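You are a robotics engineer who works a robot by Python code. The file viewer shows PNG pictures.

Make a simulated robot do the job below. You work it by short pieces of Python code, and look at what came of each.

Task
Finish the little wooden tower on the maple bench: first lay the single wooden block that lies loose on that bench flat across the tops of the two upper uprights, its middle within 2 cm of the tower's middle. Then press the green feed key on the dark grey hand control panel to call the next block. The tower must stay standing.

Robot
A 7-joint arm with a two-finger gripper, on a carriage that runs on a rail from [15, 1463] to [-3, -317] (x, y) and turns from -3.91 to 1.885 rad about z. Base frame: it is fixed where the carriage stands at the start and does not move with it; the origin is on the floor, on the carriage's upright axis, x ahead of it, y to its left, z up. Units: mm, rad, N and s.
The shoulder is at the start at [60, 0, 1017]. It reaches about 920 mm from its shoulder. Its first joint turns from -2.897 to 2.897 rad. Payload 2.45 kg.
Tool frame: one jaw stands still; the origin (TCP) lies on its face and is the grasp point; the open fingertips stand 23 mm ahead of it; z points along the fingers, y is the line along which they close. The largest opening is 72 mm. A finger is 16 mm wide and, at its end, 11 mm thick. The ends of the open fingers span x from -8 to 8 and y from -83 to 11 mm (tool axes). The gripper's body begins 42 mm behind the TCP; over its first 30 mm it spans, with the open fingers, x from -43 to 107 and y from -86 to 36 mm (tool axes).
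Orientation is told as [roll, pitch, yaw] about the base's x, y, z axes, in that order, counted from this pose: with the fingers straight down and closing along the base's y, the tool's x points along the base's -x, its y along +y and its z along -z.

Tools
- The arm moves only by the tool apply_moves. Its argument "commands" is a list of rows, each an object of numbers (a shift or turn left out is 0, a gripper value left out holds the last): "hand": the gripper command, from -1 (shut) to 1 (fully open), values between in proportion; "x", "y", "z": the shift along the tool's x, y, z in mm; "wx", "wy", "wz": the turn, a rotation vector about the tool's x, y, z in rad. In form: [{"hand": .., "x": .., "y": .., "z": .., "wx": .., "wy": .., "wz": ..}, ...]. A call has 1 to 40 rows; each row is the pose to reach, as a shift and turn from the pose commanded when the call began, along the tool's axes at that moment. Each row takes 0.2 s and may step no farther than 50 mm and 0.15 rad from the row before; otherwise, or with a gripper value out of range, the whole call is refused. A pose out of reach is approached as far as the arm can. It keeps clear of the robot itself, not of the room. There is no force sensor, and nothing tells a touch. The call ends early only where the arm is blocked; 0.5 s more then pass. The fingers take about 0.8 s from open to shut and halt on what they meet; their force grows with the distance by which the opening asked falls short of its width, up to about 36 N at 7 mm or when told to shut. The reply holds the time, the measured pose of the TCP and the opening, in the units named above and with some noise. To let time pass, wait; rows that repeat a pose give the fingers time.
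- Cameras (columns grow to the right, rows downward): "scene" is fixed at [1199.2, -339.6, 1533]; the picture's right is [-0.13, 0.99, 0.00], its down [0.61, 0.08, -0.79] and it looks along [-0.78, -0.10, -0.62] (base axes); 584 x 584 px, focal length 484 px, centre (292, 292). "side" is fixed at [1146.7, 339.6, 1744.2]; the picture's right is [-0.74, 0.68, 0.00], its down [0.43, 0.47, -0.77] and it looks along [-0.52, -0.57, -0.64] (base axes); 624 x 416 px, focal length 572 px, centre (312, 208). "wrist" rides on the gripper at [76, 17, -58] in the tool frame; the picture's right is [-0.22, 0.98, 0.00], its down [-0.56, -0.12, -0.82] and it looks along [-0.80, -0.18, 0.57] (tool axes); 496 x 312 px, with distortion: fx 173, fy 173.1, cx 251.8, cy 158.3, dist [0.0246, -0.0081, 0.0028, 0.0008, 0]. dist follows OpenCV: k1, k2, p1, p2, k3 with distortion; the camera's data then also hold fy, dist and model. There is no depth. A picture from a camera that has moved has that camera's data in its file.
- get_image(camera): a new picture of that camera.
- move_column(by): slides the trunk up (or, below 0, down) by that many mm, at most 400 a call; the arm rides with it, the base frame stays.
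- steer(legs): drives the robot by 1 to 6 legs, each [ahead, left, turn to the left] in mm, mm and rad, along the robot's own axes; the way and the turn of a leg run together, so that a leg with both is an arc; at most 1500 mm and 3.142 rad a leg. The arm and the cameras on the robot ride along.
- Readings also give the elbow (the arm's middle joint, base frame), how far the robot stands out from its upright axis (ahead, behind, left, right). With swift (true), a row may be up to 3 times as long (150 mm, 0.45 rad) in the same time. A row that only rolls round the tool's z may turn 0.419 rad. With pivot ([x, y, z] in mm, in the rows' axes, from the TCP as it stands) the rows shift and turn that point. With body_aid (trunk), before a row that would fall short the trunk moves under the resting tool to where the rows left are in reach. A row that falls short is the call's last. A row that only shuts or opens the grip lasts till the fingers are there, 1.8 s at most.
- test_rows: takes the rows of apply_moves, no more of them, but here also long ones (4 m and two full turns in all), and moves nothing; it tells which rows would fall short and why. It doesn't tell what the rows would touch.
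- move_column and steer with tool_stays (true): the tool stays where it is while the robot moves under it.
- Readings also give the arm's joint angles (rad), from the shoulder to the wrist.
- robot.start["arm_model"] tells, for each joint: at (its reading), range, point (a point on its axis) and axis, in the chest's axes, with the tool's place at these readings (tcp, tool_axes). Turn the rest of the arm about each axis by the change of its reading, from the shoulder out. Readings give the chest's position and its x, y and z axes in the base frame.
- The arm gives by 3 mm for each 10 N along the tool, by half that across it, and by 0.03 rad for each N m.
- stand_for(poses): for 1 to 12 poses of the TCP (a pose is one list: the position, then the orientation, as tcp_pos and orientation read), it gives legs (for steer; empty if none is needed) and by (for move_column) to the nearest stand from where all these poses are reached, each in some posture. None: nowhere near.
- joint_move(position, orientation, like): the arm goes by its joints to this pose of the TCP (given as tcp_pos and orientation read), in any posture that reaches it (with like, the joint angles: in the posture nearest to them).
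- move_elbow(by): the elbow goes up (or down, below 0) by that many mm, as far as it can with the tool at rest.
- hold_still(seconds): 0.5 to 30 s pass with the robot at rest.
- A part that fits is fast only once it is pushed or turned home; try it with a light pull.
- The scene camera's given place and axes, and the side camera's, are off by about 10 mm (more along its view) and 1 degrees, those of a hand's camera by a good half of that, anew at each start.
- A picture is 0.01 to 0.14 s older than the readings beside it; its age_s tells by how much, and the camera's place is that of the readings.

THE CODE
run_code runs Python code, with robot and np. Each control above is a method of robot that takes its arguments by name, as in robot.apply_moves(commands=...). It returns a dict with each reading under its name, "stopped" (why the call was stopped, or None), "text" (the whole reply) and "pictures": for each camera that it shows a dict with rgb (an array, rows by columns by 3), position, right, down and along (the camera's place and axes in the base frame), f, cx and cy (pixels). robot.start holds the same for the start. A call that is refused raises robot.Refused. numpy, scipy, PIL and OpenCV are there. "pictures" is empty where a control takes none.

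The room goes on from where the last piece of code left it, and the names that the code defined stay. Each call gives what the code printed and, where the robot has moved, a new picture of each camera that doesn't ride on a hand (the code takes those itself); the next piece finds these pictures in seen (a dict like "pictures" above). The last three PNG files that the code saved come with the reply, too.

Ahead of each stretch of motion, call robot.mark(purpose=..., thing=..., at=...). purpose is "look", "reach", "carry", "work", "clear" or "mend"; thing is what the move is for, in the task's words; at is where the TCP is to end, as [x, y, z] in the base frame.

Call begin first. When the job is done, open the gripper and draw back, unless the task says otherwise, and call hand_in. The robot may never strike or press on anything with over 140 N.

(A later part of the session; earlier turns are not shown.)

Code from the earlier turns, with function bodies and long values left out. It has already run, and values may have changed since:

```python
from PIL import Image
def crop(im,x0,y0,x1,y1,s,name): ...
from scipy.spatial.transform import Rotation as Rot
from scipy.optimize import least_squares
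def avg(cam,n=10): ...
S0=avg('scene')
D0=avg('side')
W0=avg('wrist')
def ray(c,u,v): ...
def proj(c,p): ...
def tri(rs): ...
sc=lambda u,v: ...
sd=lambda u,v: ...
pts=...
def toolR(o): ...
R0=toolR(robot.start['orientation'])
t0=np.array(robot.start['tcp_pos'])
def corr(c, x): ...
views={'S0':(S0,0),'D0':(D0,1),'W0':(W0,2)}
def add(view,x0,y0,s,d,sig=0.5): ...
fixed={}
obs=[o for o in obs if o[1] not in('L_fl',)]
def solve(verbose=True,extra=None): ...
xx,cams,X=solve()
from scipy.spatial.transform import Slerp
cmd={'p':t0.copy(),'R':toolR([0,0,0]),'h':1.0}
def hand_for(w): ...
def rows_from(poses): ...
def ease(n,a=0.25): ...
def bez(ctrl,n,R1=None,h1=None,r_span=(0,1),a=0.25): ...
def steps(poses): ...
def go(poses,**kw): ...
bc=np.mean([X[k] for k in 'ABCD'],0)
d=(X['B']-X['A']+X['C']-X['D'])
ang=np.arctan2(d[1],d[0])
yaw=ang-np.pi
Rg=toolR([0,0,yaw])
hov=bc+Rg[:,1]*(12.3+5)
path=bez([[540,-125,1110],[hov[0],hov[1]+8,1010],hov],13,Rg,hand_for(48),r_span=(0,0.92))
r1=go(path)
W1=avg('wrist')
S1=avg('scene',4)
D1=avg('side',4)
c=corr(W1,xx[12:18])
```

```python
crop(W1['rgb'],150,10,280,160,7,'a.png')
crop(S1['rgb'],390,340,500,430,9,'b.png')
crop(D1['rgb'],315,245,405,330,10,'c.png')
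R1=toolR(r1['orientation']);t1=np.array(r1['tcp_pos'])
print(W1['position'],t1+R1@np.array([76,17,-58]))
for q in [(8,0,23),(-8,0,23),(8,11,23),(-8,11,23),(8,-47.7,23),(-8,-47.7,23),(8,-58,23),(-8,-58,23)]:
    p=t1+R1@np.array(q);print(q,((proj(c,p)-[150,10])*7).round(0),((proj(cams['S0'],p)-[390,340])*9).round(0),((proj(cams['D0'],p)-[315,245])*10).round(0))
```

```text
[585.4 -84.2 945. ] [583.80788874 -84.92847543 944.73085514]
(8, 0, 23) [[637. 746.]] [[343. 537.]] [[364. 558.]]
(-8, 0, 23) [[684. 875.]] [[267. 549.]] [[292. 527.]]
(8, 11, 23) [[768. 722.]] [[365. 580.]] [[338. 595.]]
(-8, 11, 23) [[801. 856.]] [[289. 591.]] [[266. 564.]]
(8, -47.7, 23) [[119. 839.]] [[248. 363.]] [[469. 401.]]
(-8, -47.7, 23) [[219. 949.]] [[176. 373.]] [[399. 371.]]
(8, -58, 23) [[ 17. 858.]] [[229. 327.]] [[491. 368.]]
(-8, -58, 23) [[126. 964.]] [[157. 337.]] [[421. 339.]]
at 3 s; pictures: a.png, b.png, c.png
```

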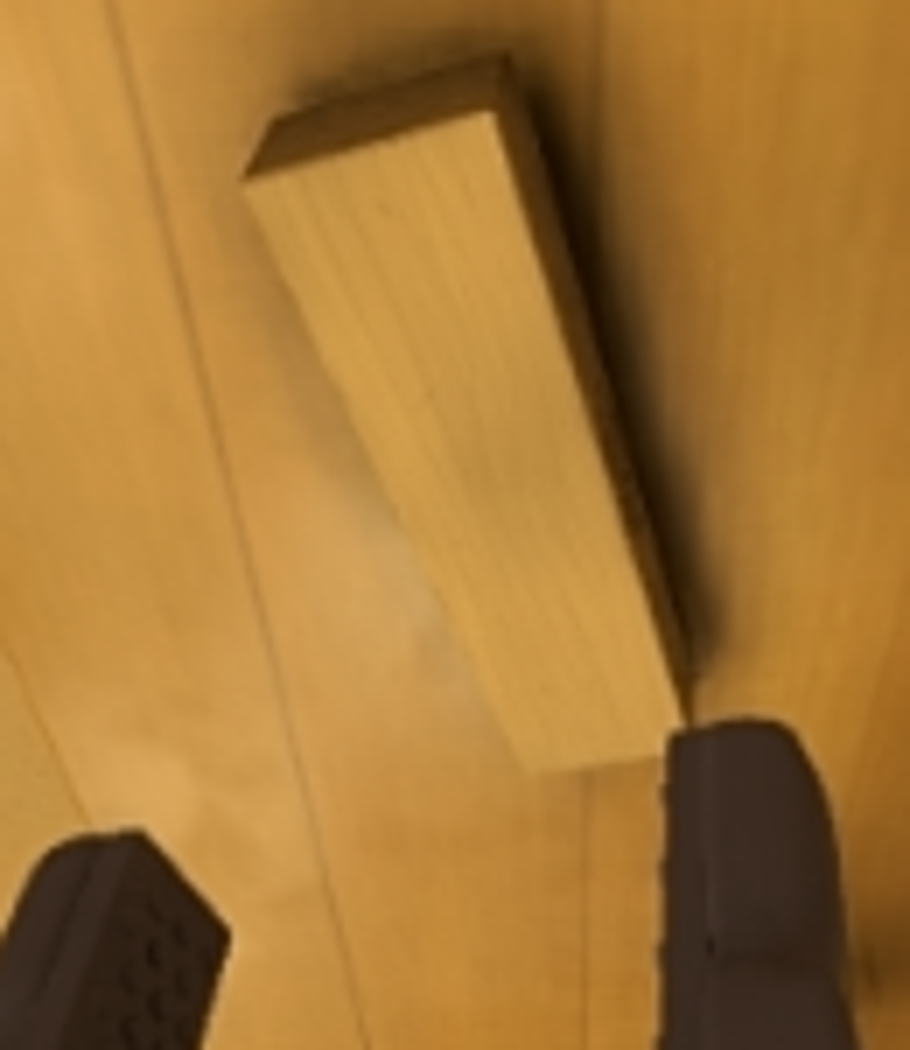

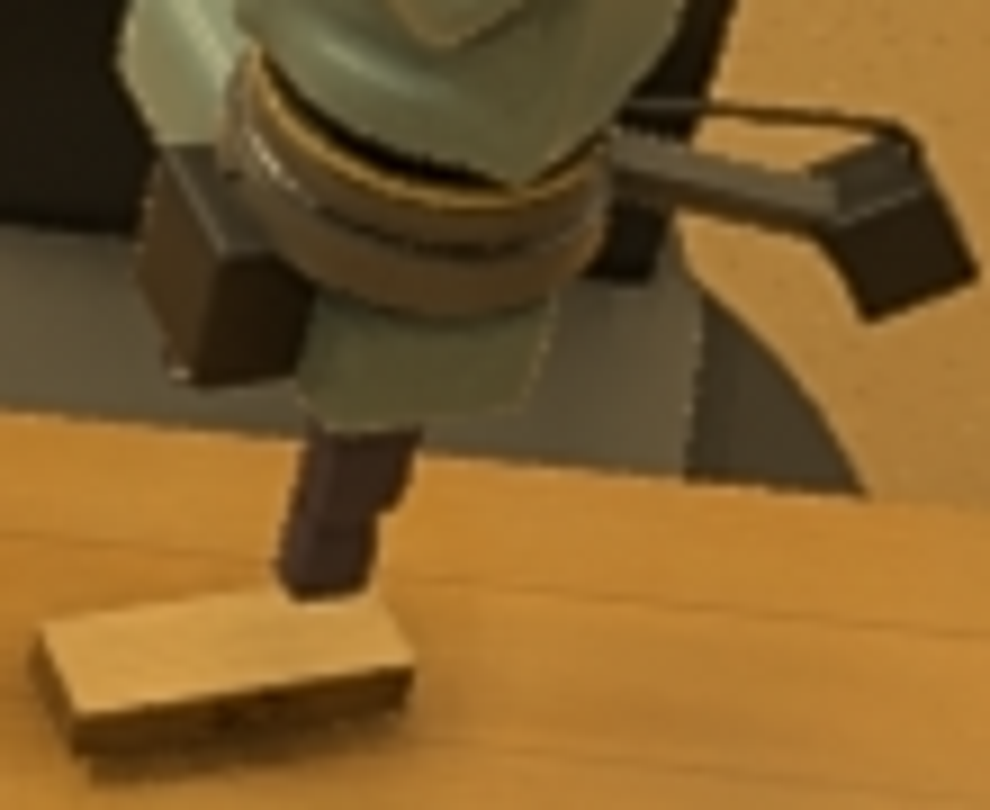

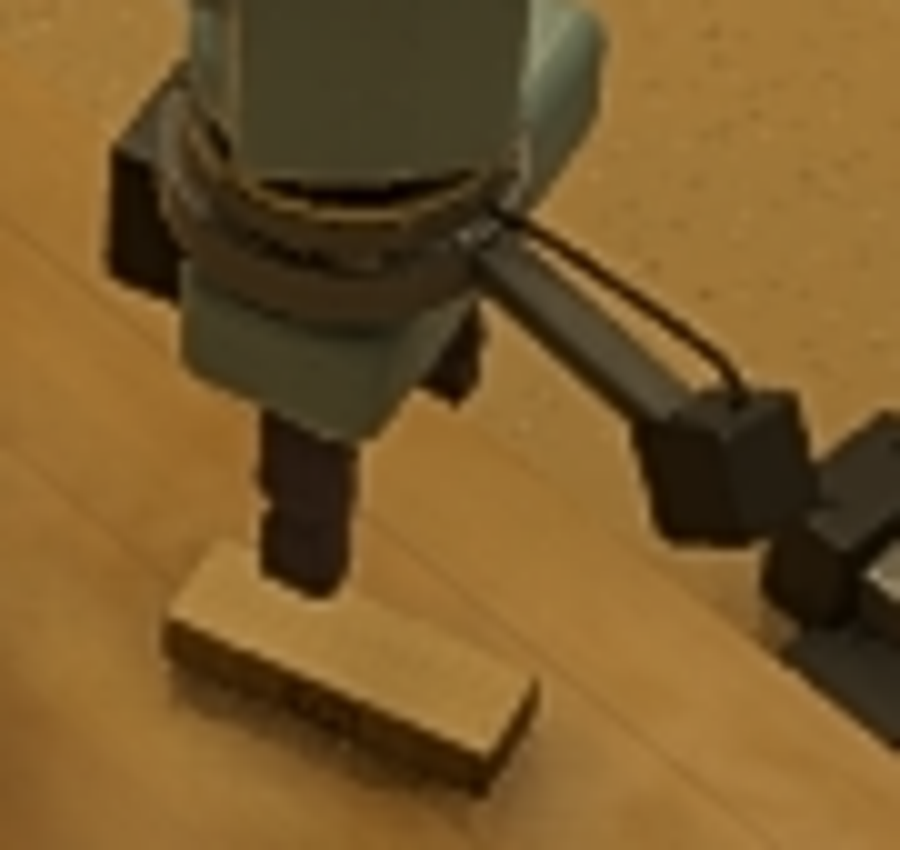

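```python
pp=[robot.get_image(camera='wrist')['pictures']['wrist'] for i in range(6)]
print(np.array([p['position'] for p in pp]),np.array([p['along'] for p in pp]))
def camM(c): return np.stack([c['right'],c['down'],c['along']],1)
Mt=R0.T@camM(W0);pt=R0.T@(W0['position']-t0);print(Mt,pt)
print(R1.T@camM(W1),R1.T@(W1['position']-t1))
add('W1',150,10,7,{'A':(530,775),'B':(243,181),'C':(493,110),'Cb':(510,55),'Bb':(275,119)},0.4)
for k,q in {'g1':(8,-47.6,23),'g2':(-8,-47.6,23),'g3':(8,0,23),'g4':(8,10,23),'g5':(-8,10,23)}.items(): fixed[k]=t1+R1@np.array(q)
add('W1',150,10,7,{'g1':(140,828),'g2':(233,935),'g3':(670,736)},1.5)
add('S0',390,340,9,{'g4':(366,592),'g5':(292,601)},0.7)
add('D0',315,245,10,{'g4':(329,600),'g5':(263,572),'g1':(460,407)},0.7)
add('W0',135,25,9,{'Bb':(824,110)})
def extra(X):
    r=[(X['Bb'][2]-X['Cb'][2])/0.5]
    for a,b in [('B','Bb'),('C','Cb'),('D','Db')]: r+=list((X[a]-X[b])[:2]/0.4)
    r+=list((X['A']+X['C']-X['B']-X['D'])/0.4)
    return r
xx,cams,X=solve(extra=extra)
for a,b in [('A','B'),('D','C'),('A','D'),('B','C'),('C','Cb'),('L_nl','R_nr')]:print(a,b,np.linalg.norm(X[a]-X[b]))
```

```text
[[585.4 -84.2 945. ]
 [585.4 -84.2 945. ]
 [585.4 -84.2 945. ]
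 [585.4 -84.2 945. ]
 [585.4 -84.2 945. ]
 [585.4 -84.2 945. ]] [[ 0.0779 -0.8177 -0.5702]
 [ 0.0779 -0.8177 -0.5702]
 [ 0.0779 -0.8177 -0.5702]
 [ 0.0779 -0.8177 -0.5702]
 [ 0.0779 -0.8177 -0.5702]
 [ 0.0779 -0.8177 -0.5702]]
[[-0.218      -0.5584     -0.8004    ]
 [ 0.97589901 -0.12357974 -0.17967201]
 [ 0.0014759  -0.82032399  0.57192061]] [ 75.4         16.35849184 -58.48367075]
[[-0.21769323 -0.55774065 -0.800852  ]
 [ 0.9759674  -0.12685907 -0.1769311 ]
 [-0.00294059 -0.82015971  0.57198006]] [ 76.20266354  18.73875332 -58.27128962]
cost 15.530023849563715 120
[ 1.69  0.38 -0.21] [10.6  0.1  5.7]
[-0.93 -0.05 -0.26] [1.4 4.4 7.3]
[ 0.05 -0.25  0.31] [ 1.7 -1.7  5.7]
A [ 572.3 -207.6  813.9] [0.7 0.9 1.2] [('S0', [0.3, -0.2]), ('D0', [-0.5, 0.2]), ('W0', [0.1, -0.2]), ('W1', [-0.0, 0.1])]
B [ 549.5 -137.3  814.3] [0.8 0.7 1.2] [('S0', [-0.1, -0.2]), ('D0', [-0.0, -0.5]), ('W0', [0.3, -0.0]), ('W1', [0.2, -0.2])]
Bb [ 549.6 -137.1  801.2] [0.8 0.7 1.3] [('W1', [-0.1, 0.1]), ('W0', [0.1, -0.2])]
C [ 572.1 -130.1  814.3] [0.7 0.7 1.2] [('S0', [0.2, 0.1]), ('D0', [0.1, 0.0]), ('W0', [-0.2, 0.2]), ('W1', [0.1, -0.0])]
Cb [ 572.3 -130.1  801.3] [0.7 0.7 1.3] [('S0', [-0.2, 0.3]), ('D0', [-0.1, 0.1]), ('W1', [-0.2, 0.0])]
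D [ 595.  -200.4  813.9] [0.7 0.8 1.2] [('S0', [0.4, -0.0]), ('D0', [0.1, -0.0]), ('W0', [-0.2, -0.1])]
Db [ 595.  -200.3  801.5] [0.8 0.9 1.4] [('S0', [-0.3, 0.2]), ('D0', [0.0, -0.1])]
L_fr [ 602.6 -313.3  963.4] [1.2 1.3 1.2] [('D0', [0.0, 0.1]), ('W0', [-0.0, 0.0])]
L_nl [ 626.1 -328.6  963.2] [1.3 1.2 1.2] [('S0', [0.0, 0.1]), ('D0', [-0.0, -0.3]), ('W0', [0.1, -0.0])]
L_nr [ 625.8 -314.2  963.3] [1.2 1.2 1.2] [('S0', [0.0, -0.0]), ('D0', [0.1, 0.2]), ('W0', [-0.2, 0.2])]
R_fl [ 604.2 -271.2  963.4] [1.2 1.1 1.1] [('S0', [0.0, 0.0]), ('W0', [-0.1, 0.0])]
R_fr [ 603.7 -256.8  964.1] [1.  1.  1.1] [('S0', [-0.4, 0.1]), ('D0', [0.3, 0.2]), ('W0', [0.2, -0.1])]
R_nl [ 627.6 -272.4  963.2] [1.1 1.1 1.1] [('S0', [0.3, 0.2]), ('D0', [-0.2, -0.4]), ('W0', [-0.1, -0.1])]
R_nr [ 627.3 -258.5  963.1] [1.1 1.  1.1] [('S0', [-0.0, -0.1]), ('D0', [0.2, 0.2]), ('W0', [-0.2, 0.4])]
footL_nr [ 627.3 -318.2  801.2] [1.4 1.3 1.6] [('S0', [0.0, -0.3]), ('D0', [-0.2, 0.3])]
footR_nr [ 629.  -261.9  801.3] [1.3 1.1 1.6] [('S0', [0.0, -0.0]), ('D0', [-0.0, -0.0])]
green [ 672.1 -743.1  850.5] [3.  3.9 3.1] [('S0', [-0.1, -0.1]), ('D0', [0.1, 0.2]), ('W0', [-0.0, 0.1])]
logo [ 568.9 -702.6  845.7] [2.8 3.5 2.6] [('S0', [-0.2, 0.2]), ('D0', [0.2, -0.1]), ('W0', [0.1, -0.3])]
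red [ 722.  -716.   872.3] [3.  3.7 3. ] [('S0', [0.1, 0.2]), ('D0', [0.0, 0.1]), ('W0', [-0.4, 0.2])]
s1 [ 512.3 -650.3  844.9] [2.6 3.2 2.6] [('S0', [0.0, -0.0]), ('D0', [0.0, -0.3]), ('W0', [0.1, 0.0])]
s2 [ 597.7 -561.   844.9] [2.2 2.5 2.4] [('S0', [0.0, -0.2]), ('D0', [-0.1, -0.1]), ('W0', [0.2, -0.0])]
s3 [ 720.  -675.6  845.1] [2.9 3.2 2.7] [('S0', [0.0, 0.0]), ('D0', [-0.0, -0.0])]
s4 [ 663.4 -800.7  845.2] [3.4 4.1 2.8] [('S0', [0.0, 0.0]), ('D0', [0.0, -0.1])]
white [ 696.  -767.9  849.1] [3.7 4.6 4.1] [('S0', [-0.0, -0.1]), ('D0', [-0.1, 0.2])]
[('W0', 'f1', [0.5, -0.2]), ('W0', 'f2', [1.4, 0.2]), ('W0', 'f3', [0.8, -1.1]), ('D0', 'f4', [0.3, 0.1]), ('D0', 'f5', [-0.7, -0.1]), ('D0', 'f2', [-0.1, 0.0]), ('D0', 'f1', [0.5, -0.1]), ('W1', 'g1', [-0.6, 0.3]), ('W1', 'g2', [0.1, 1.0]), ('W1', 'g3', [-2.0, -0.2]), ('S0', 'g4', [-0.0, -0.3]), ('S0', 'g5', [-0.3, -0.0]), ('D0', 'g4', [0.3, 0.1]), ('D0', 'g5', [-0.3, -0.2]), ('D0', 'g1', [0.1, 0.3])]
A B 73.905074482994
D C 73.90935043206757
A D 23.814685567156648
B C 23.77595974569633
C Cb 12.93980395732196
L_nl R_nr 70.04771334134665
at 3 s; pictures: none, as the robot has not moved
```

```python
cmd['p']=np.array([591.6,-162.6,886.6])   # commanded pose re-anchored to the readings
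bc=np.mean([X[k] for k in 'ABCD'],0)
gp=bc+Rg[:,1]*(12+2.3);gp[2]=827.5
print(gp)
robot.mark(purpose='reach',thing='loose wooden block',at=[float(v) for v in gp])
path=bez([[gp[0]+.5,gp[1],860],gp],5,Rg,hand_for(42),a=0.4)
path+=[(gp,Rg,hand_for(17))]
print(steps(path))
r2=go(path)
W2=avg('wrist');S2=avg('scene',4);D2=avg('side',4)
Image.fromarray(W2['rgb']).resize((496*3,312*3),Image.BICUBIC).save('a.png')
crop(S2['rgb'],380,360,480,440,10,'b.png')
crop(D2['rgb'],310,260,400,340,10,'c.png')
```

```text
[ 585.84063879 -164.44159958  827.5       ]
(np.float64(16.775094065257495), 0.0)
time: 5.6
tcp_pos: [587.2, -164.4, 827.7]
orientation: [-0.001, -0.002, -1.256]
opening: 23.5
joint angles: [0.206, 0.867, -0.145, 1.667, 0.0, 0.719, 0.62]
elbow: [385.6, -70.6, 1254.4]
joints allow a turn about the tool's z of: [4.189, -4.363]
trunk travel left (down, up): [-500.0, 90.0]
robot x, y, heading: [-0.6, 2.3, -0.0]
stands out: [649.0, 228.0, 1674.0, 528.0]
chest position: [0.6, 0.4, 1017.5]
chest axes: [[1.0, 0.0, 0.0], [0.0, 1.0, 0.0], [0.0, 0.0, 1.0]]
at 6 s; pictures: scene, side, a.png, b.png, c.png
```

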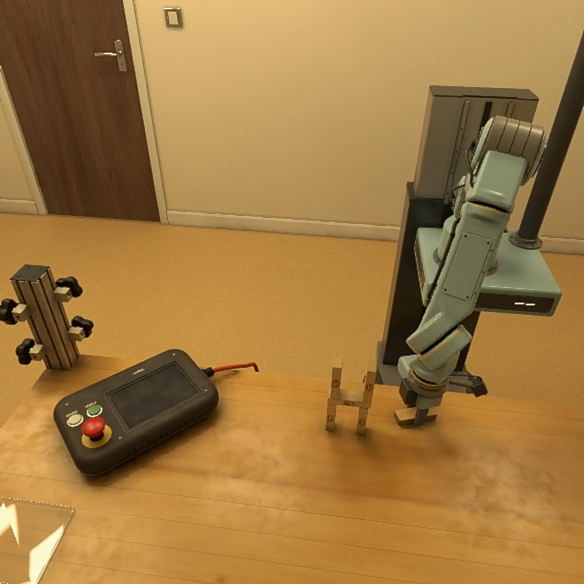

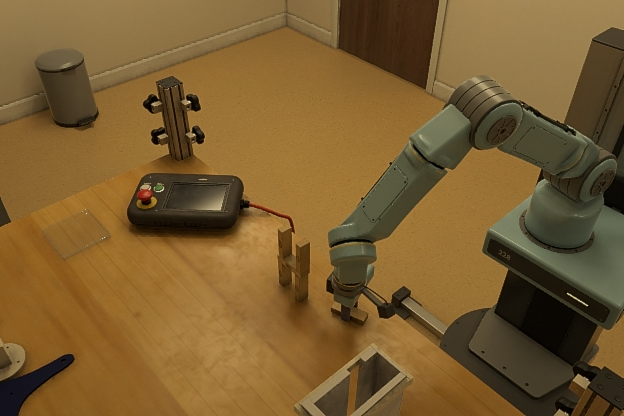

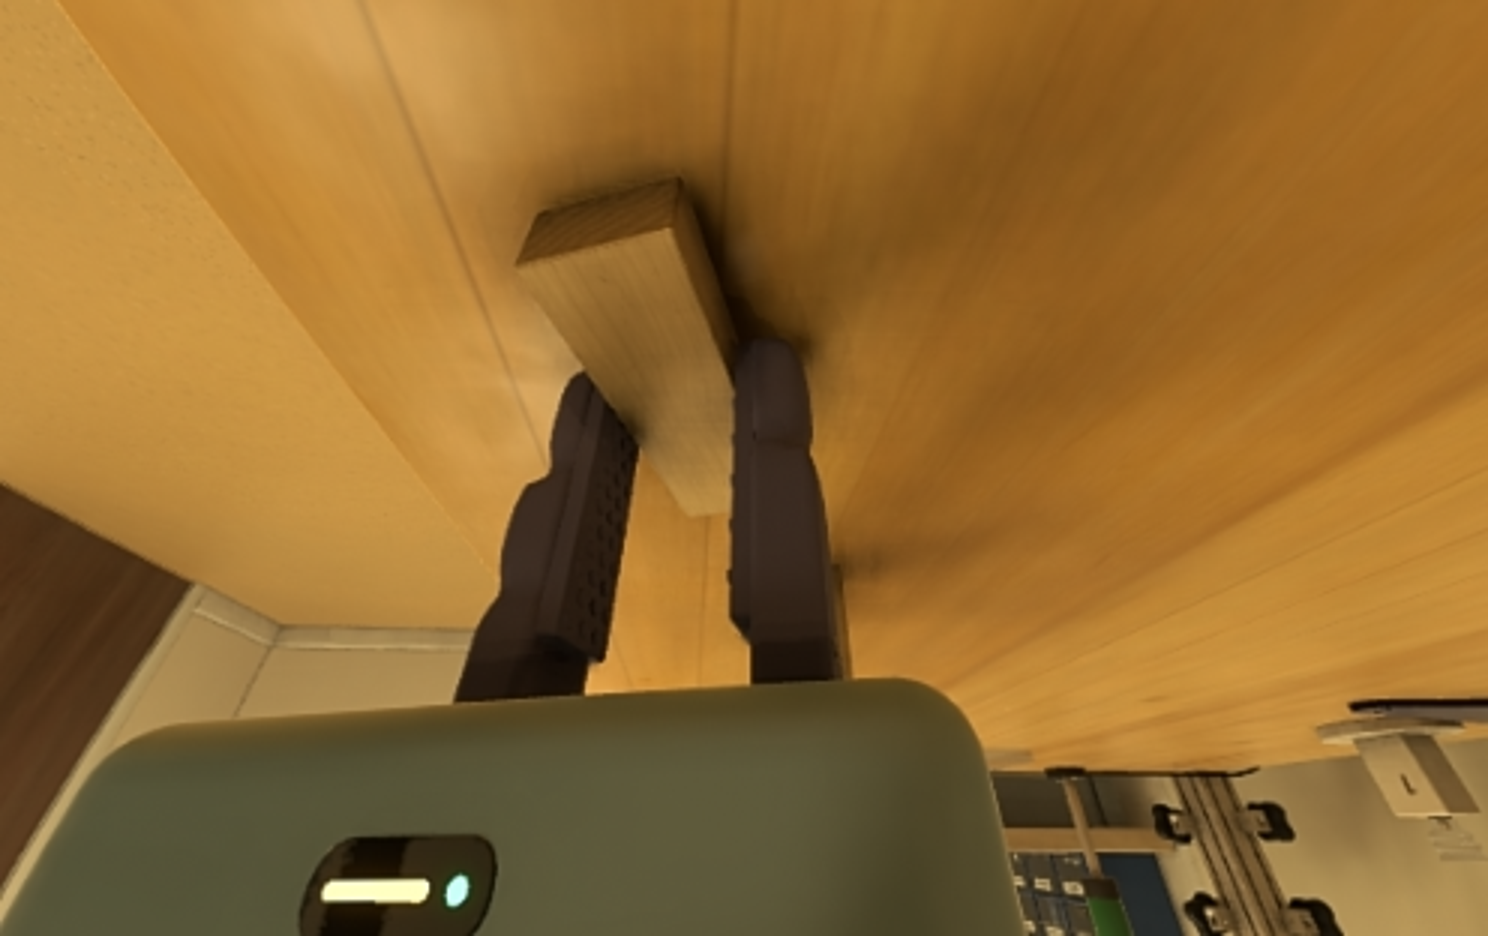

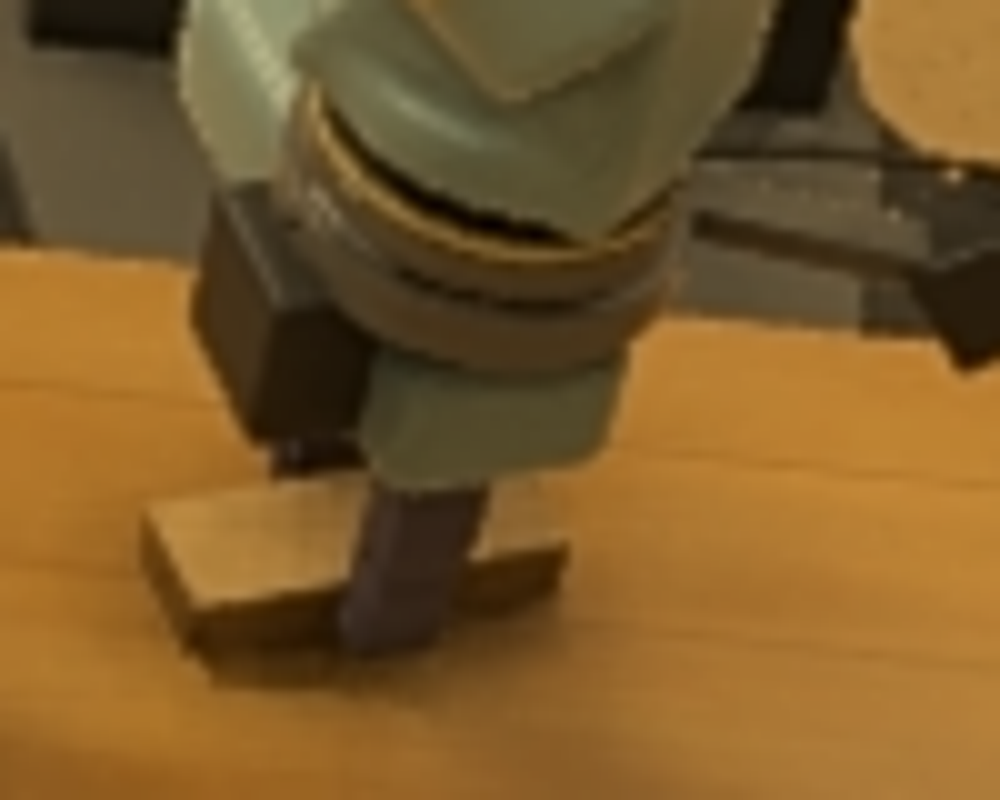

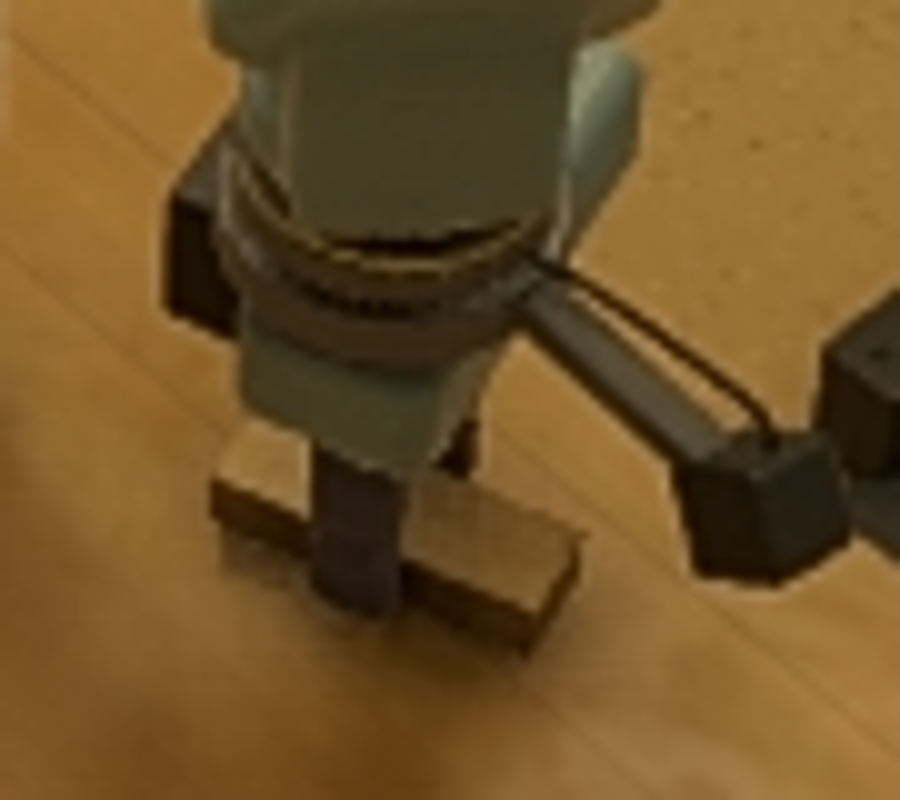

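```python
R2=toolR(r2['orientation']);t2=np.array(r2['tcp_pos'])
c2=corr(W2,xx[12:18])
def onz(c,u,v,z):
    o,d=ray(c,u,v);return o+d*(z-o[2])/d[2]
print('cam in tool',R2.T@(W2['position']-t2))
for k,(u,v,z) in {'B':(516,265,814.2),'C':(673,227,814.2),'A':(692,517,814.2),'Cb':(681,177,801),'Bb':(540,212,801)}.items():
    p=onz(c2,u/3,v/3,z);print(k,p.round(1),(R2.T@(p-t2)).round(1))
tc=np.array([615.0,-292.8,963.4]);Rp=toolR([0,0,np.radians(-91.4)])
pl=tc+Rp[:,1]*12;pl[2]=963.4+26.6
hov=pl+[0,0,20]
path=bez([[586,-160,980],[592,-160,1085],[pl[0],pl[1]+5,1075],hov],14,Rp,r_span=(0.15,0.85))
print(steps(path));print(np.array([p[0] for p in path]).round())
print(robot.test_rows(commands=rows_from(path))['text'])
```

```text
cam in tool [ 75.77457846  17.18690557 -57.76888035]
B [ 552.4 -136.6  814.2] [ 37.3 -24.5  13.5]
C [ 574.6 -129.   814.2] [37.6 -1.  13.4]
A [ 576.3 -205.2  814.2] [-35.4 -23.   13.6]
Cb [ 574.6 -128.9  801. ] [37.7 -0.9 26.6]
Bb [ 552.8 -136.1  801. ] [ 37.6 -23.9  26.6]
(np.float64(29.658503802860693), 0.0422479183085693)
[[ 586. -164.  834.]
 [ 586. -164.  853.]
 [ 586. -163.  879.]
 [ 587. -164.  909.]
 [ 588. -166.  939.]
 [ 590. -170.  968.]
 [ 593. -177.  996.]
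 [ 598. -190. 1023.]
 [ 604. -210. 1043.]
 [ 612. -237. 1053.]
 [ 620. -264. 1048.]
 [ 625. -285. 1033.]
 [ 627. -292. 1016.]
 [ 627. -293. 1010.]]
every row is in reach
at 6 s; pictures: scene, side
```

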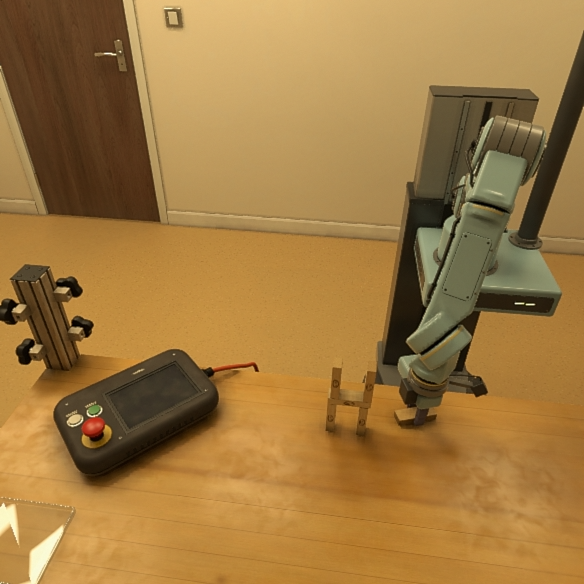

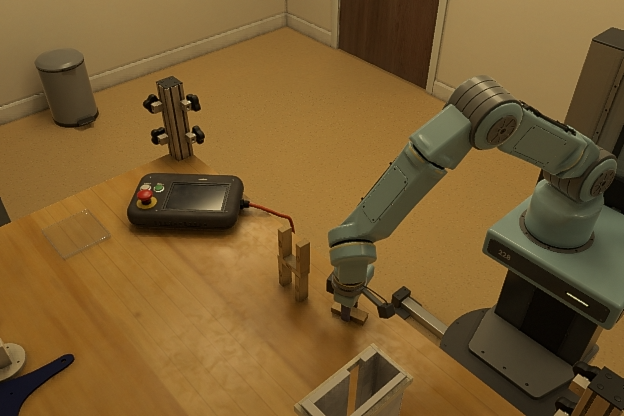

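```python
robot.mark(purpose='carry',thing='loose wooden block',at=[float(v) for v in pl])
r3=go(path)
W3=avg('wrist');S3=avg('scene',6);D3=avg('side',6)
Image.fromarray(W3['rgb']).resize((496*3,312*3),Image.BICUBIC).save('a.png')
crop(S3['rgb'],310,320,400,440,9,'b.png')
crop(D3['rgb'],255,190,345,310,9,'c.png')
```

```text
time: 8.9
tcp_pos: [628.9, -294.1, 1009.0]
orientation: [-0.002, 0.0, -1.592]
opening: 23.5
joint angles: [0.337, 0.834, -0.293, 1.103, -0.195, 1.468, 0.555]
elbow: [362.5, -120.2, 1265.0]
joints allow a turn about the tool's z of: [3.665, -4.014]
trunk travel left (down, up): [-500.0, 90.0]
robot x, y, heading: [-0.6, 2.3, -0.0]
stands out: [692.0, 228.0, 1674.0, 528.0]
chest position: [0.6, 0.4, 1017.5]
chest axes: [[1.0, 0.0, 0.0], [0.0, 1.0, -0.0001], [0.0, 0.0001, 1.0]]
at 9 s; pictures: scene, side, a.png, b.png, c.png
```

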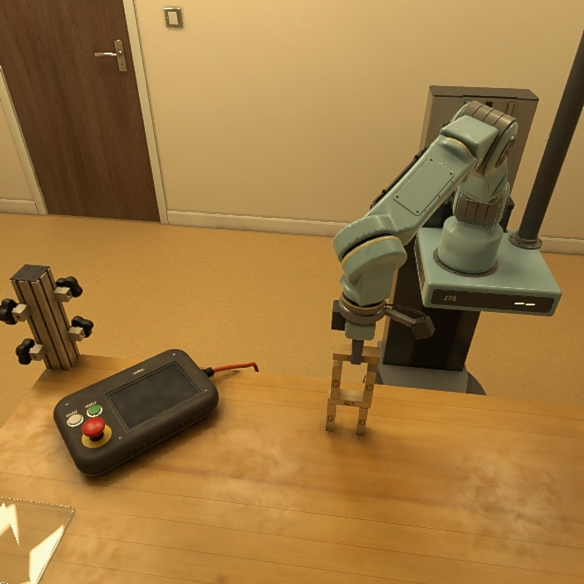

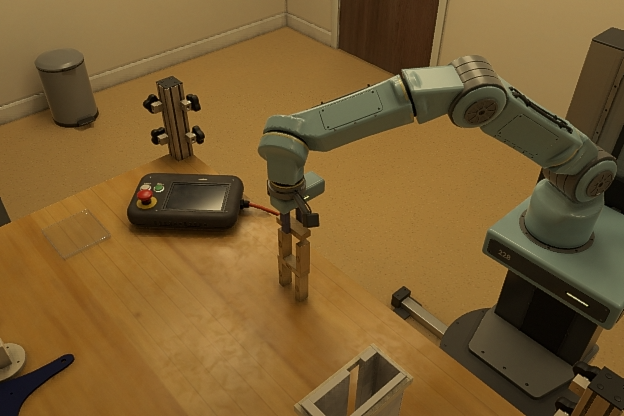

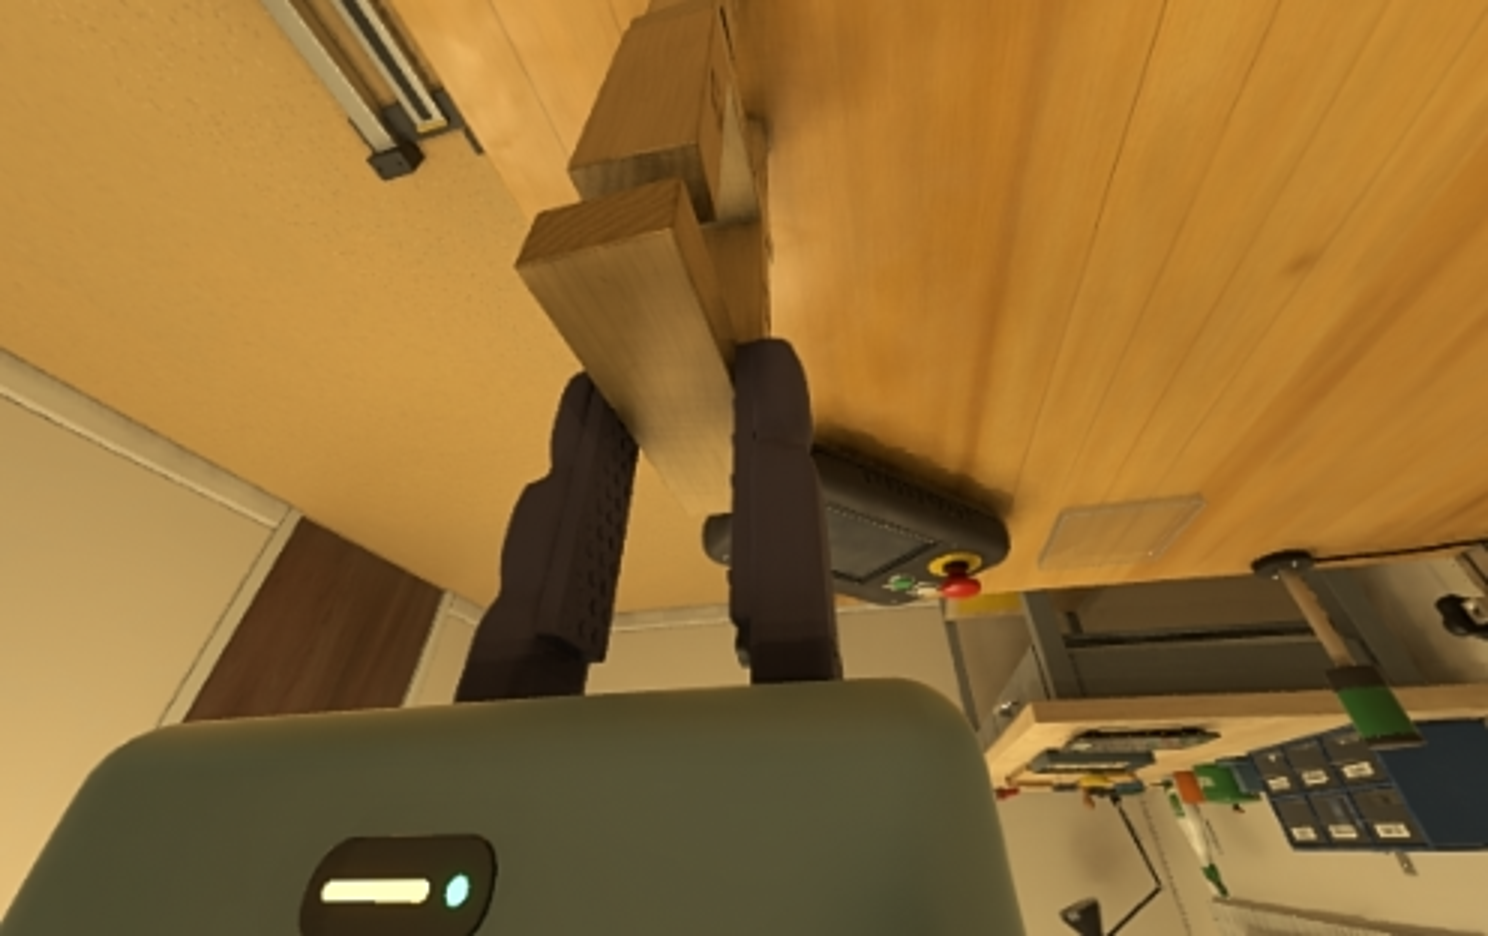

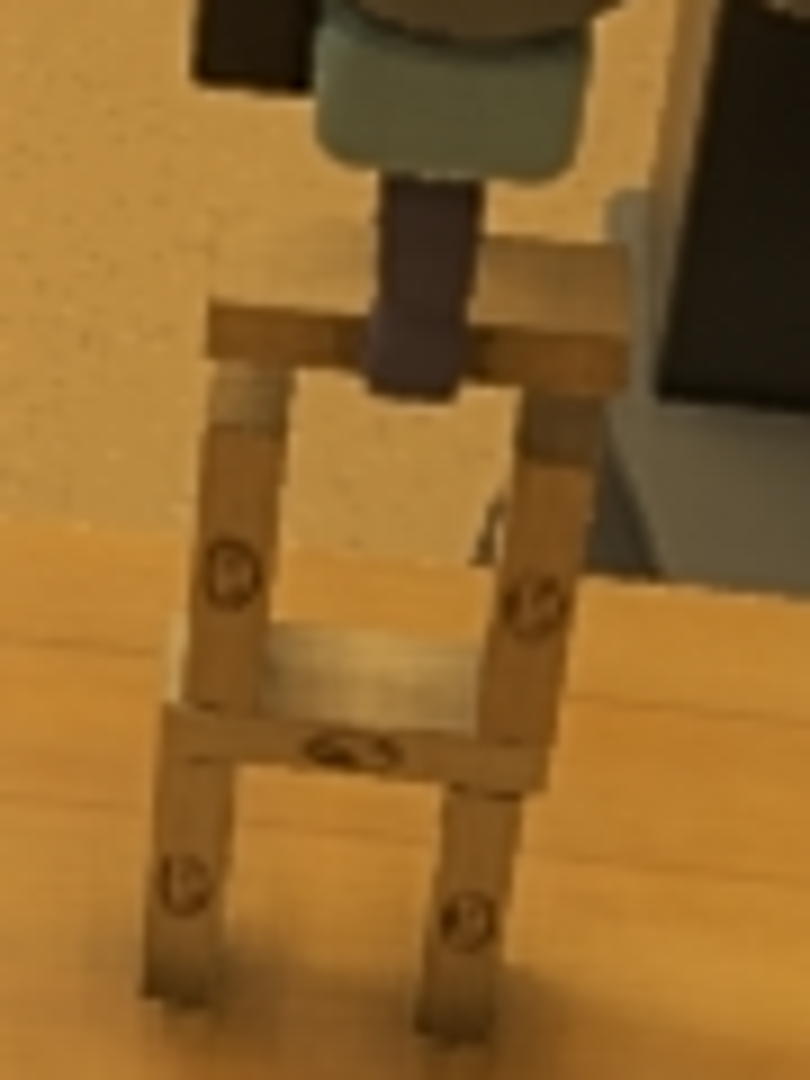

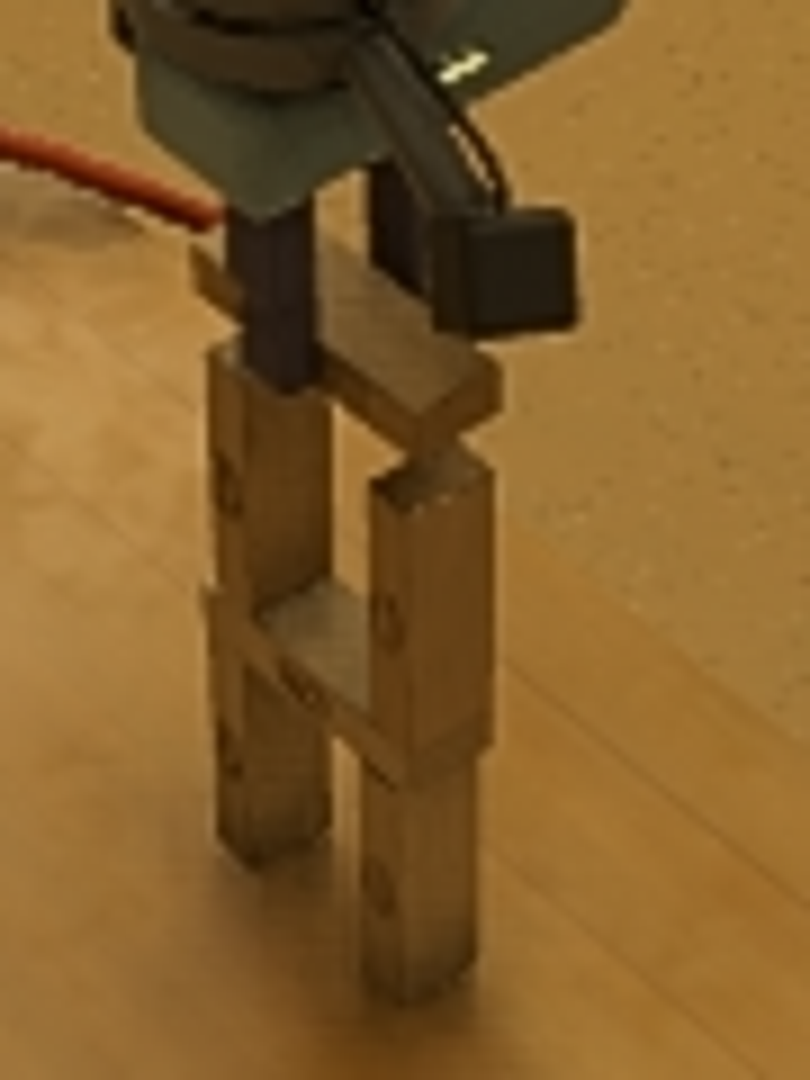

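```python
views['W3']=(W3,2);views['W2']=(W2,2)
R3=toolR(r3['orientation']);t3=np.array(r3['tcp_pos'])
print('cam in tool',R3.T@(W3['position']-t3))
crop(W3['rgb'],165,0,275,100,10,'a.png')
crop(W3['rgb'],270,160,345,210,14,'b.png')
c3=corr(W3,xx[12:18])
for k in ['R_fr','R_nr','R_nl','R_fl']:print(k,((proj(c3,X[k])-[165,0])*10).round())
for k in ['green','red','white']:print(k,((proj(c3,X[k])-[270,160])*14).round())
```

```text
cam in tool [ 76.86444113  16.25616166 -58.93263017]
R_fr [[236. 553.]]
R_nr [[664. 462.]]
R_nl [[748. 716.]]
R_fl [[374. 791.]]
green [[437. 491.]]
red [[710. 518.]]
white [[548. 519.]]
at 9 s; pictures: a.png, b.png
```

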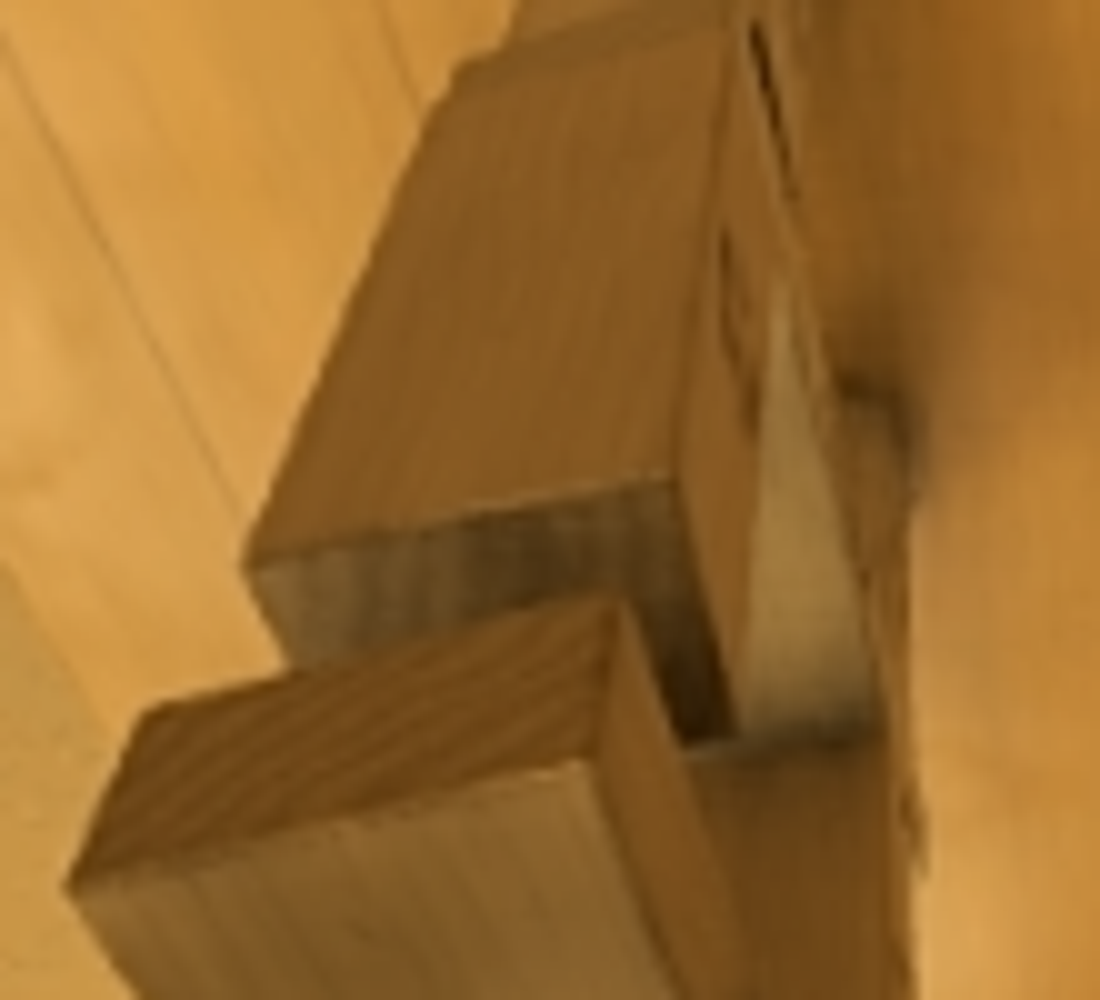

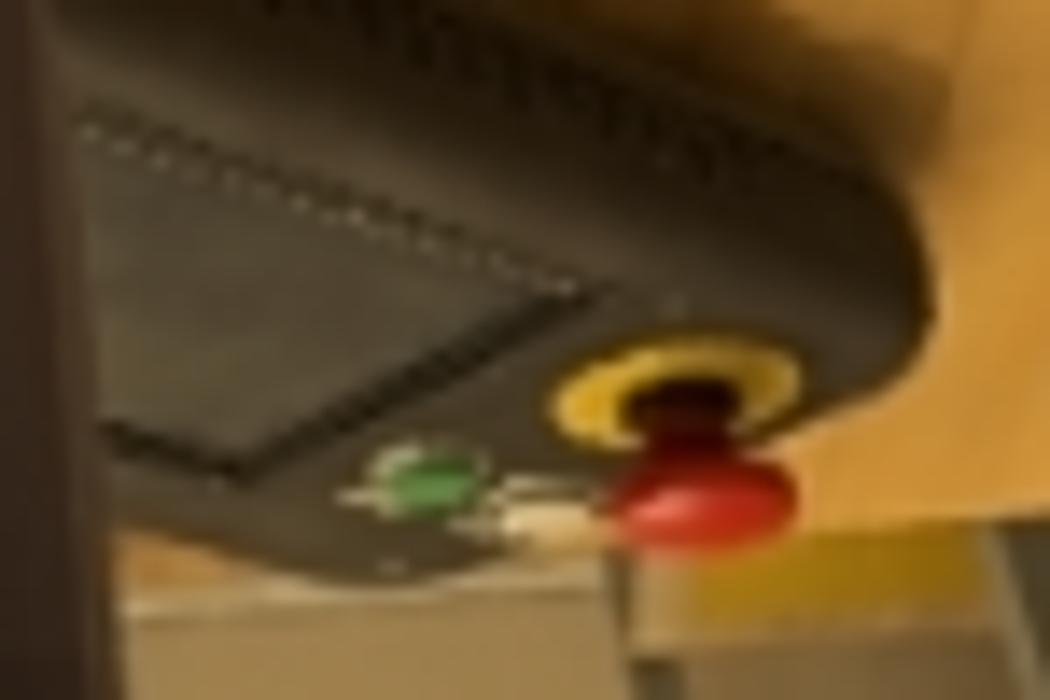

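```python
add('W3',165,0,10,{'R_fr':(243,568),'R_nr':(674,478),'R_nl':(741,735),'hB':(63,888),'hC':(589,759),'hCb':(622,593),'hBb':(146,710)},0.3)
add('W3',0,0,3,{'hA':(692,517)},0.5)
add('W3',270,160,14,{'green':(433,487),'red':(705,508),'s4':(393,565)},0.5)
add('S0',310,320,9,{'hD':(209,300),'hDb':(205,357),'hC':(630,336),'hCb':(624,396),'hB':(632,243)},0.4)
add('D0',255,190,9,{'hD':(190,245),'hDb':(193,288),'hC':(419,417),'hCb':(419,458),'hB':(501,367),'hBb':(501,408)},0.4)
obs=[o for o in obs if o[1]!='hA']
del views['W2']
def extra2(X):
    r=extra(X)
    for a,b in [('hB','hBb'),('hC','hCb'),('hD','hDb')]: r+=list((X[a]-X[b]-(X['C']-X['Cb']))/0.4)
    r.append((np.linalg.norm(X['hB']-X['hC'])-np.linalg.norm(X['B']-X['C']))/0.3)
    r.append((np.linalg.norm(X['R_fr']-X['R_nr'])-np.linalg.norm(X['B']-X['C']))/0.3)
    r.append((X['hB'][2]-X['hC'][2])/0.3);r.append((X['hD'][2]-X['hC'][2])/0.5)
    return r
xx,cams,X=solve(extra=extra2)
top=np.mean([X[k][2] for k in ['R_fr','R_nr','R_nl','L_nl','L_nr']]);bot=np.mean([X[k][2] for k in ['hBb','hCb','hDb']])
print('top',top,'bottom',bot,'gap',bot-top,'table',X['Cb'][2],X['Bb'][2])
hc=(X['hB']+X['hD'])/2;tcc=(X['L_nl']+X['R_fr'])/2
print(hc,tcc,np.degrees(np.arctan2(*(X['hC']-X['hD'])[1::-1])),np.degrees(np.arctan2(*(X['R_nr']-X['L_nl'])[1::-1])))
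```

```text
cost 21.80736613856635 157
[ 1.65  0.42 -0.17] [10.2 -0.6  6. ]
[-0.97  0.04 -0.21] [-0.3  3.6  7. ]
[-0.01 -0.26  0.4 ] [ 1.7 -1.8  5.3]
A [ 572.4 -207.6  813.9] [0.6 0.8 1.1] [('S0', [0.3, -0.2]), ('D0', [-0.5, 0.2]), ('W0', [0.1, -0.3]), ('W1', [-0.0, 0.1])]
B [ 549.6 -137.2  814.3] [0.6 0.6 1.1] [('S0', [-0.1, -0.2]), ('D0', [-0.0, -0.5]), ('W0', [0.2, -0.1]), ('W1', [0.1, -0.1])]
Bb [ 549.8 -137.   801. ] [0.7 0.6 1.2] [('W1', [-0.1, 0.1]), ('W0', [0.0, -0.3])]
C [ 572.3 -130.   814.5] [0.6 0.6 1.1] [('S0', [0.2, 0.0]), ('D0', [0.2, -0.0]), ('W0', [-0.2, 0.2]), ('W1', [0.1, 0.1])]
Cb [ 572.5 -130.   801.1] [0.6 0.6 1.2] [('S0', [-0.2, 0.4]), ('D0', [-0.1, 0.2]), ('W1', [-0.0, -0.1])]
D [ 595.2 -200.3  814.1] [0.7 0.8 1.1] [('S0', [0.4, -0.0]), ('D0', [0.1, -0.1]), ('W0', [-0.2, -0.0])]
Db [ 595.1 -200.2  801.5] [0.7 0.8 1.4] [('S0', [-0.3, 0.2]), ('D0', [-0.0, -0.1])]
L_fr [ 602.4 -313.4  963.5] [1.1 1.3 1.2] [('D0', [0.0, 0.0]), ('W0', [-0.0, 0.1])]
L_nl [ 626.  -328.6  963.4] [1.1 1.1 1.1] [('S0', [0.0, 0.0]), ('D0', [0.0, -0.3]), ('W0', [0.2, -0.0])]
L_nr [ 625.7 -314.3  963.4] [1.  1.  1.1] [('S0', [-0.0, -0.0]), ('D0', [0.1, 0.1]), ('W0', [-0.1, 0.2])]
R_fl [ 604.1 -271.2  963.6] [1.1 1.  1.1] [('S0', [0.0, 0.0]), ('W0', [-0.0, 0.0])]
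R_fr [ 603.9 -257.1  964.3] [0.7 0.7 1. ] [('S0', [-0.6, 0.1]), ('D0', [0.1, 0.1]), ('W0', [0.2, 0.1]), ('W3', [0.0, -0.0])]
R_nl [ 627.  -272.9  963.5] [0.7 0.8 1.1] [('S0', [0.0, -0.1]), ('D0', [-0.2, -0.7]), ('W0', [-0.4, -0.2]), ('W3', [0.0, -0.1])]
R_nr [ 627.7 -259.   963.4] [0.7 0.7 1.1] [('S0', [-0.3, 0.0]), ('D0', [-0.0, 0.1]), ('W0', [-0.2, 0.6]), ('W3', [-0.1, -0.0])]
footL_nr [ 627.2 -318.2  801.2] [1.3 1.2 1.5] [('S0', [-0.0, -0.3]), ('D0', [-0.2, 0.3])]
footR_nr [ 629.  -261.9  801.2] [1.2 1.1 1.5] [('S0', [0.0, 0.0]), ('D0', [-0.0, -0.0])]
green [ 671.3 -743.3  850.3] [2.3 3.3 2.5] [('S0', [-0.1, -0.1]), ('D0', [0.0, 0.2]), ('W0', [-0.0, 0.0]), ('W3', [0.0, 0.0])]
hB [ 603.5 -255.3  996. ] [0.8 0.7 0.9] [('W3', [0.1, -0.1]), ('S0', [-0.0, 0.2]), ('D0', [0.2, -0.4])]
hBb [ 604.  -255.1  982.5] [0.8 0.7 1.1] [('W3', [-0.1, 0.1]), ('D0', [0.1, 0.4])]
hC [ 627.5 -255.5  996. ] [0.7 0.8 0.9] [('W3', [-0.0, 0.0]), ('S0', [0.4, 0.2]), ('D0', [-0.1, -0.2])]
hCb [ 627.7 -255.6  982.5] [0.7 0.8 1.1] [('W3', [-0.0, 0.0]), ('S0', [0.1, -0.3]), ('D0', [-0.2, 0.5])]
hD [ 627.8 -329.8  995.9] [1. 1. 1.] [('S0', [0.0, 0.1]), ('D0', [0.1, -0.2])]
hDb [ 628.  -329.8  982.6] [1.1 1.  1.1] [('S0', [-0.0, -0.1]), ('D0', [-0.1, 0.1])]
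logo [ 568.2 -702.7  845.5] [2.2 3.  2.3] [('S0', [-0.2, 0.2]), ('D0', [0.1, -0.1]), ('W0', [0.1, -0.3])]
red [ 721.1 -716.4  871.6] [2.2 3.1 2.4] [('S0', [0.1, 0.3]), ('D0', [0.1, 0.2]), ('W0', [-0.4, 0.1]), ('W3', [-0.0, 0.3])]
s1 [ 511.6 -650.2  844.7] [2.  2.7 2.2] [('S0', [0.1, 0.0]), ('D0', [-0.0, -0.2]), ('W0', [0.1, 0.0])]
s2 [ 597.2 -561.   844.7] [1.7 2.2 2.1] [('S0', [-0.0, -0.1]), ('D0', [-0.1, -0.1]), ('W0', [0.2, -0.0])]
s3 [ 719.3 -675.9  844.9] [2.2 2.8 2.4] [('S0', [0.0, 0.0]), ('D0', [-0.0, -0.0])]
s4 [ 662.2 -801.2  844.8] [2.5 3.6 2.4] [('S0', [0.0, -0.1]), ('D0', [0.1, -0.1]), ('W3', [0.2, -0.1])]
white [ 695.1 -768.2  848.8] [3.  4.1 3.8] [('S0', [-0.0, -0.1]), ('D0', [-0.1, 0.2])]
[('W0', 'f1', [0.9, -0.1]), ('W0', 'f2', [1.7, 0.3]), ('W0', 'f3', [0.9, -1.1]), ('D0', 'f4', [0.3, 0.1]), ('D0', 'f5', [-0.7, -0.1]), ('D0', 'f2', [-0.1, 0.1]), ('D0', 'f1', [0.4, -0.0]), ('W1', 'g1', [-0.6, 0.4]), ('W1', 'g2', [0.2, 1.0]), ('W1', 'g3', [-2.2, -0.1]), ('S0', 'g4', [-0.1, -0.4]), ('S0', 'g5', [-0.3, -0.1]), ('D0', 'g4', [0.4, 0.1]), ('D0', 'g5', [-0.3, -0.2]), ('D0', 'g1', [0.1, 0.2])]
top 963.6056577192885 bottom 982.5201686617928 gap 18.914510942504307 table 801.1184685071892 801.0299382403589
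[ 615.68323848 -292.55283631  995.99394417] [ 614.91576366 -292.86586879  963.85846523] 90.27961713054871 88.59450178872139
at 9 s; pictures: none, as the robot has not moved
```

```python
pl=cmd['p']+np.array([-0.8,-0.3,-19.1]);p0=cmd['p'].copy()
robot.mark(purpose='carry',thing='loose wooden block',at=[float(v) for v in pl])
path=[(p0+(pl-p0)*s,Rp,cmd['h']) for s in (0.2,0.5,0.74,0.89,0.97,1.0)]
r4=go(path)
W4=avg('wrist');S4=avg('scene',6);D4=avg('side',6)
crop(W4['rgb'],165,0,275,100,10,'a.png')
crop(S4['rgb'],310,320,400,440,9,'b.png')
crop(D4['rgb'],255,190,345,310,9,'c.png')
```

```text
time: 10.3
tcp_pos: [625.2, -293.8, 991.3]
orientation: [-0.004, -0.002, -1.592]
opening: 23.5
joint angles: [0.335, 0.84, -0.291, 1.145, -0.171, 1.407, 0.571]
elbow: [364.4, -117.7, 1262.4]
joints allow a turn about the tool's z of: [3.665, -4.014]
trunk travel left (down, up): [-500.0, 90.0]
robot x, y, heading: [-0.6, 2.3, -0.0]
stands out: [690.0, 228.0, 1674.0, 528.0]
chest position: [0.4, 0.5, 1017.6]
chest axes: [[1.0, 0.0, 0.0002], [0.0, 1.0, -0.0001], [-0.0002, 0.0001, 1.0]]
at 10 s; pictures: scene, side, a.png, b.png, c.png
```

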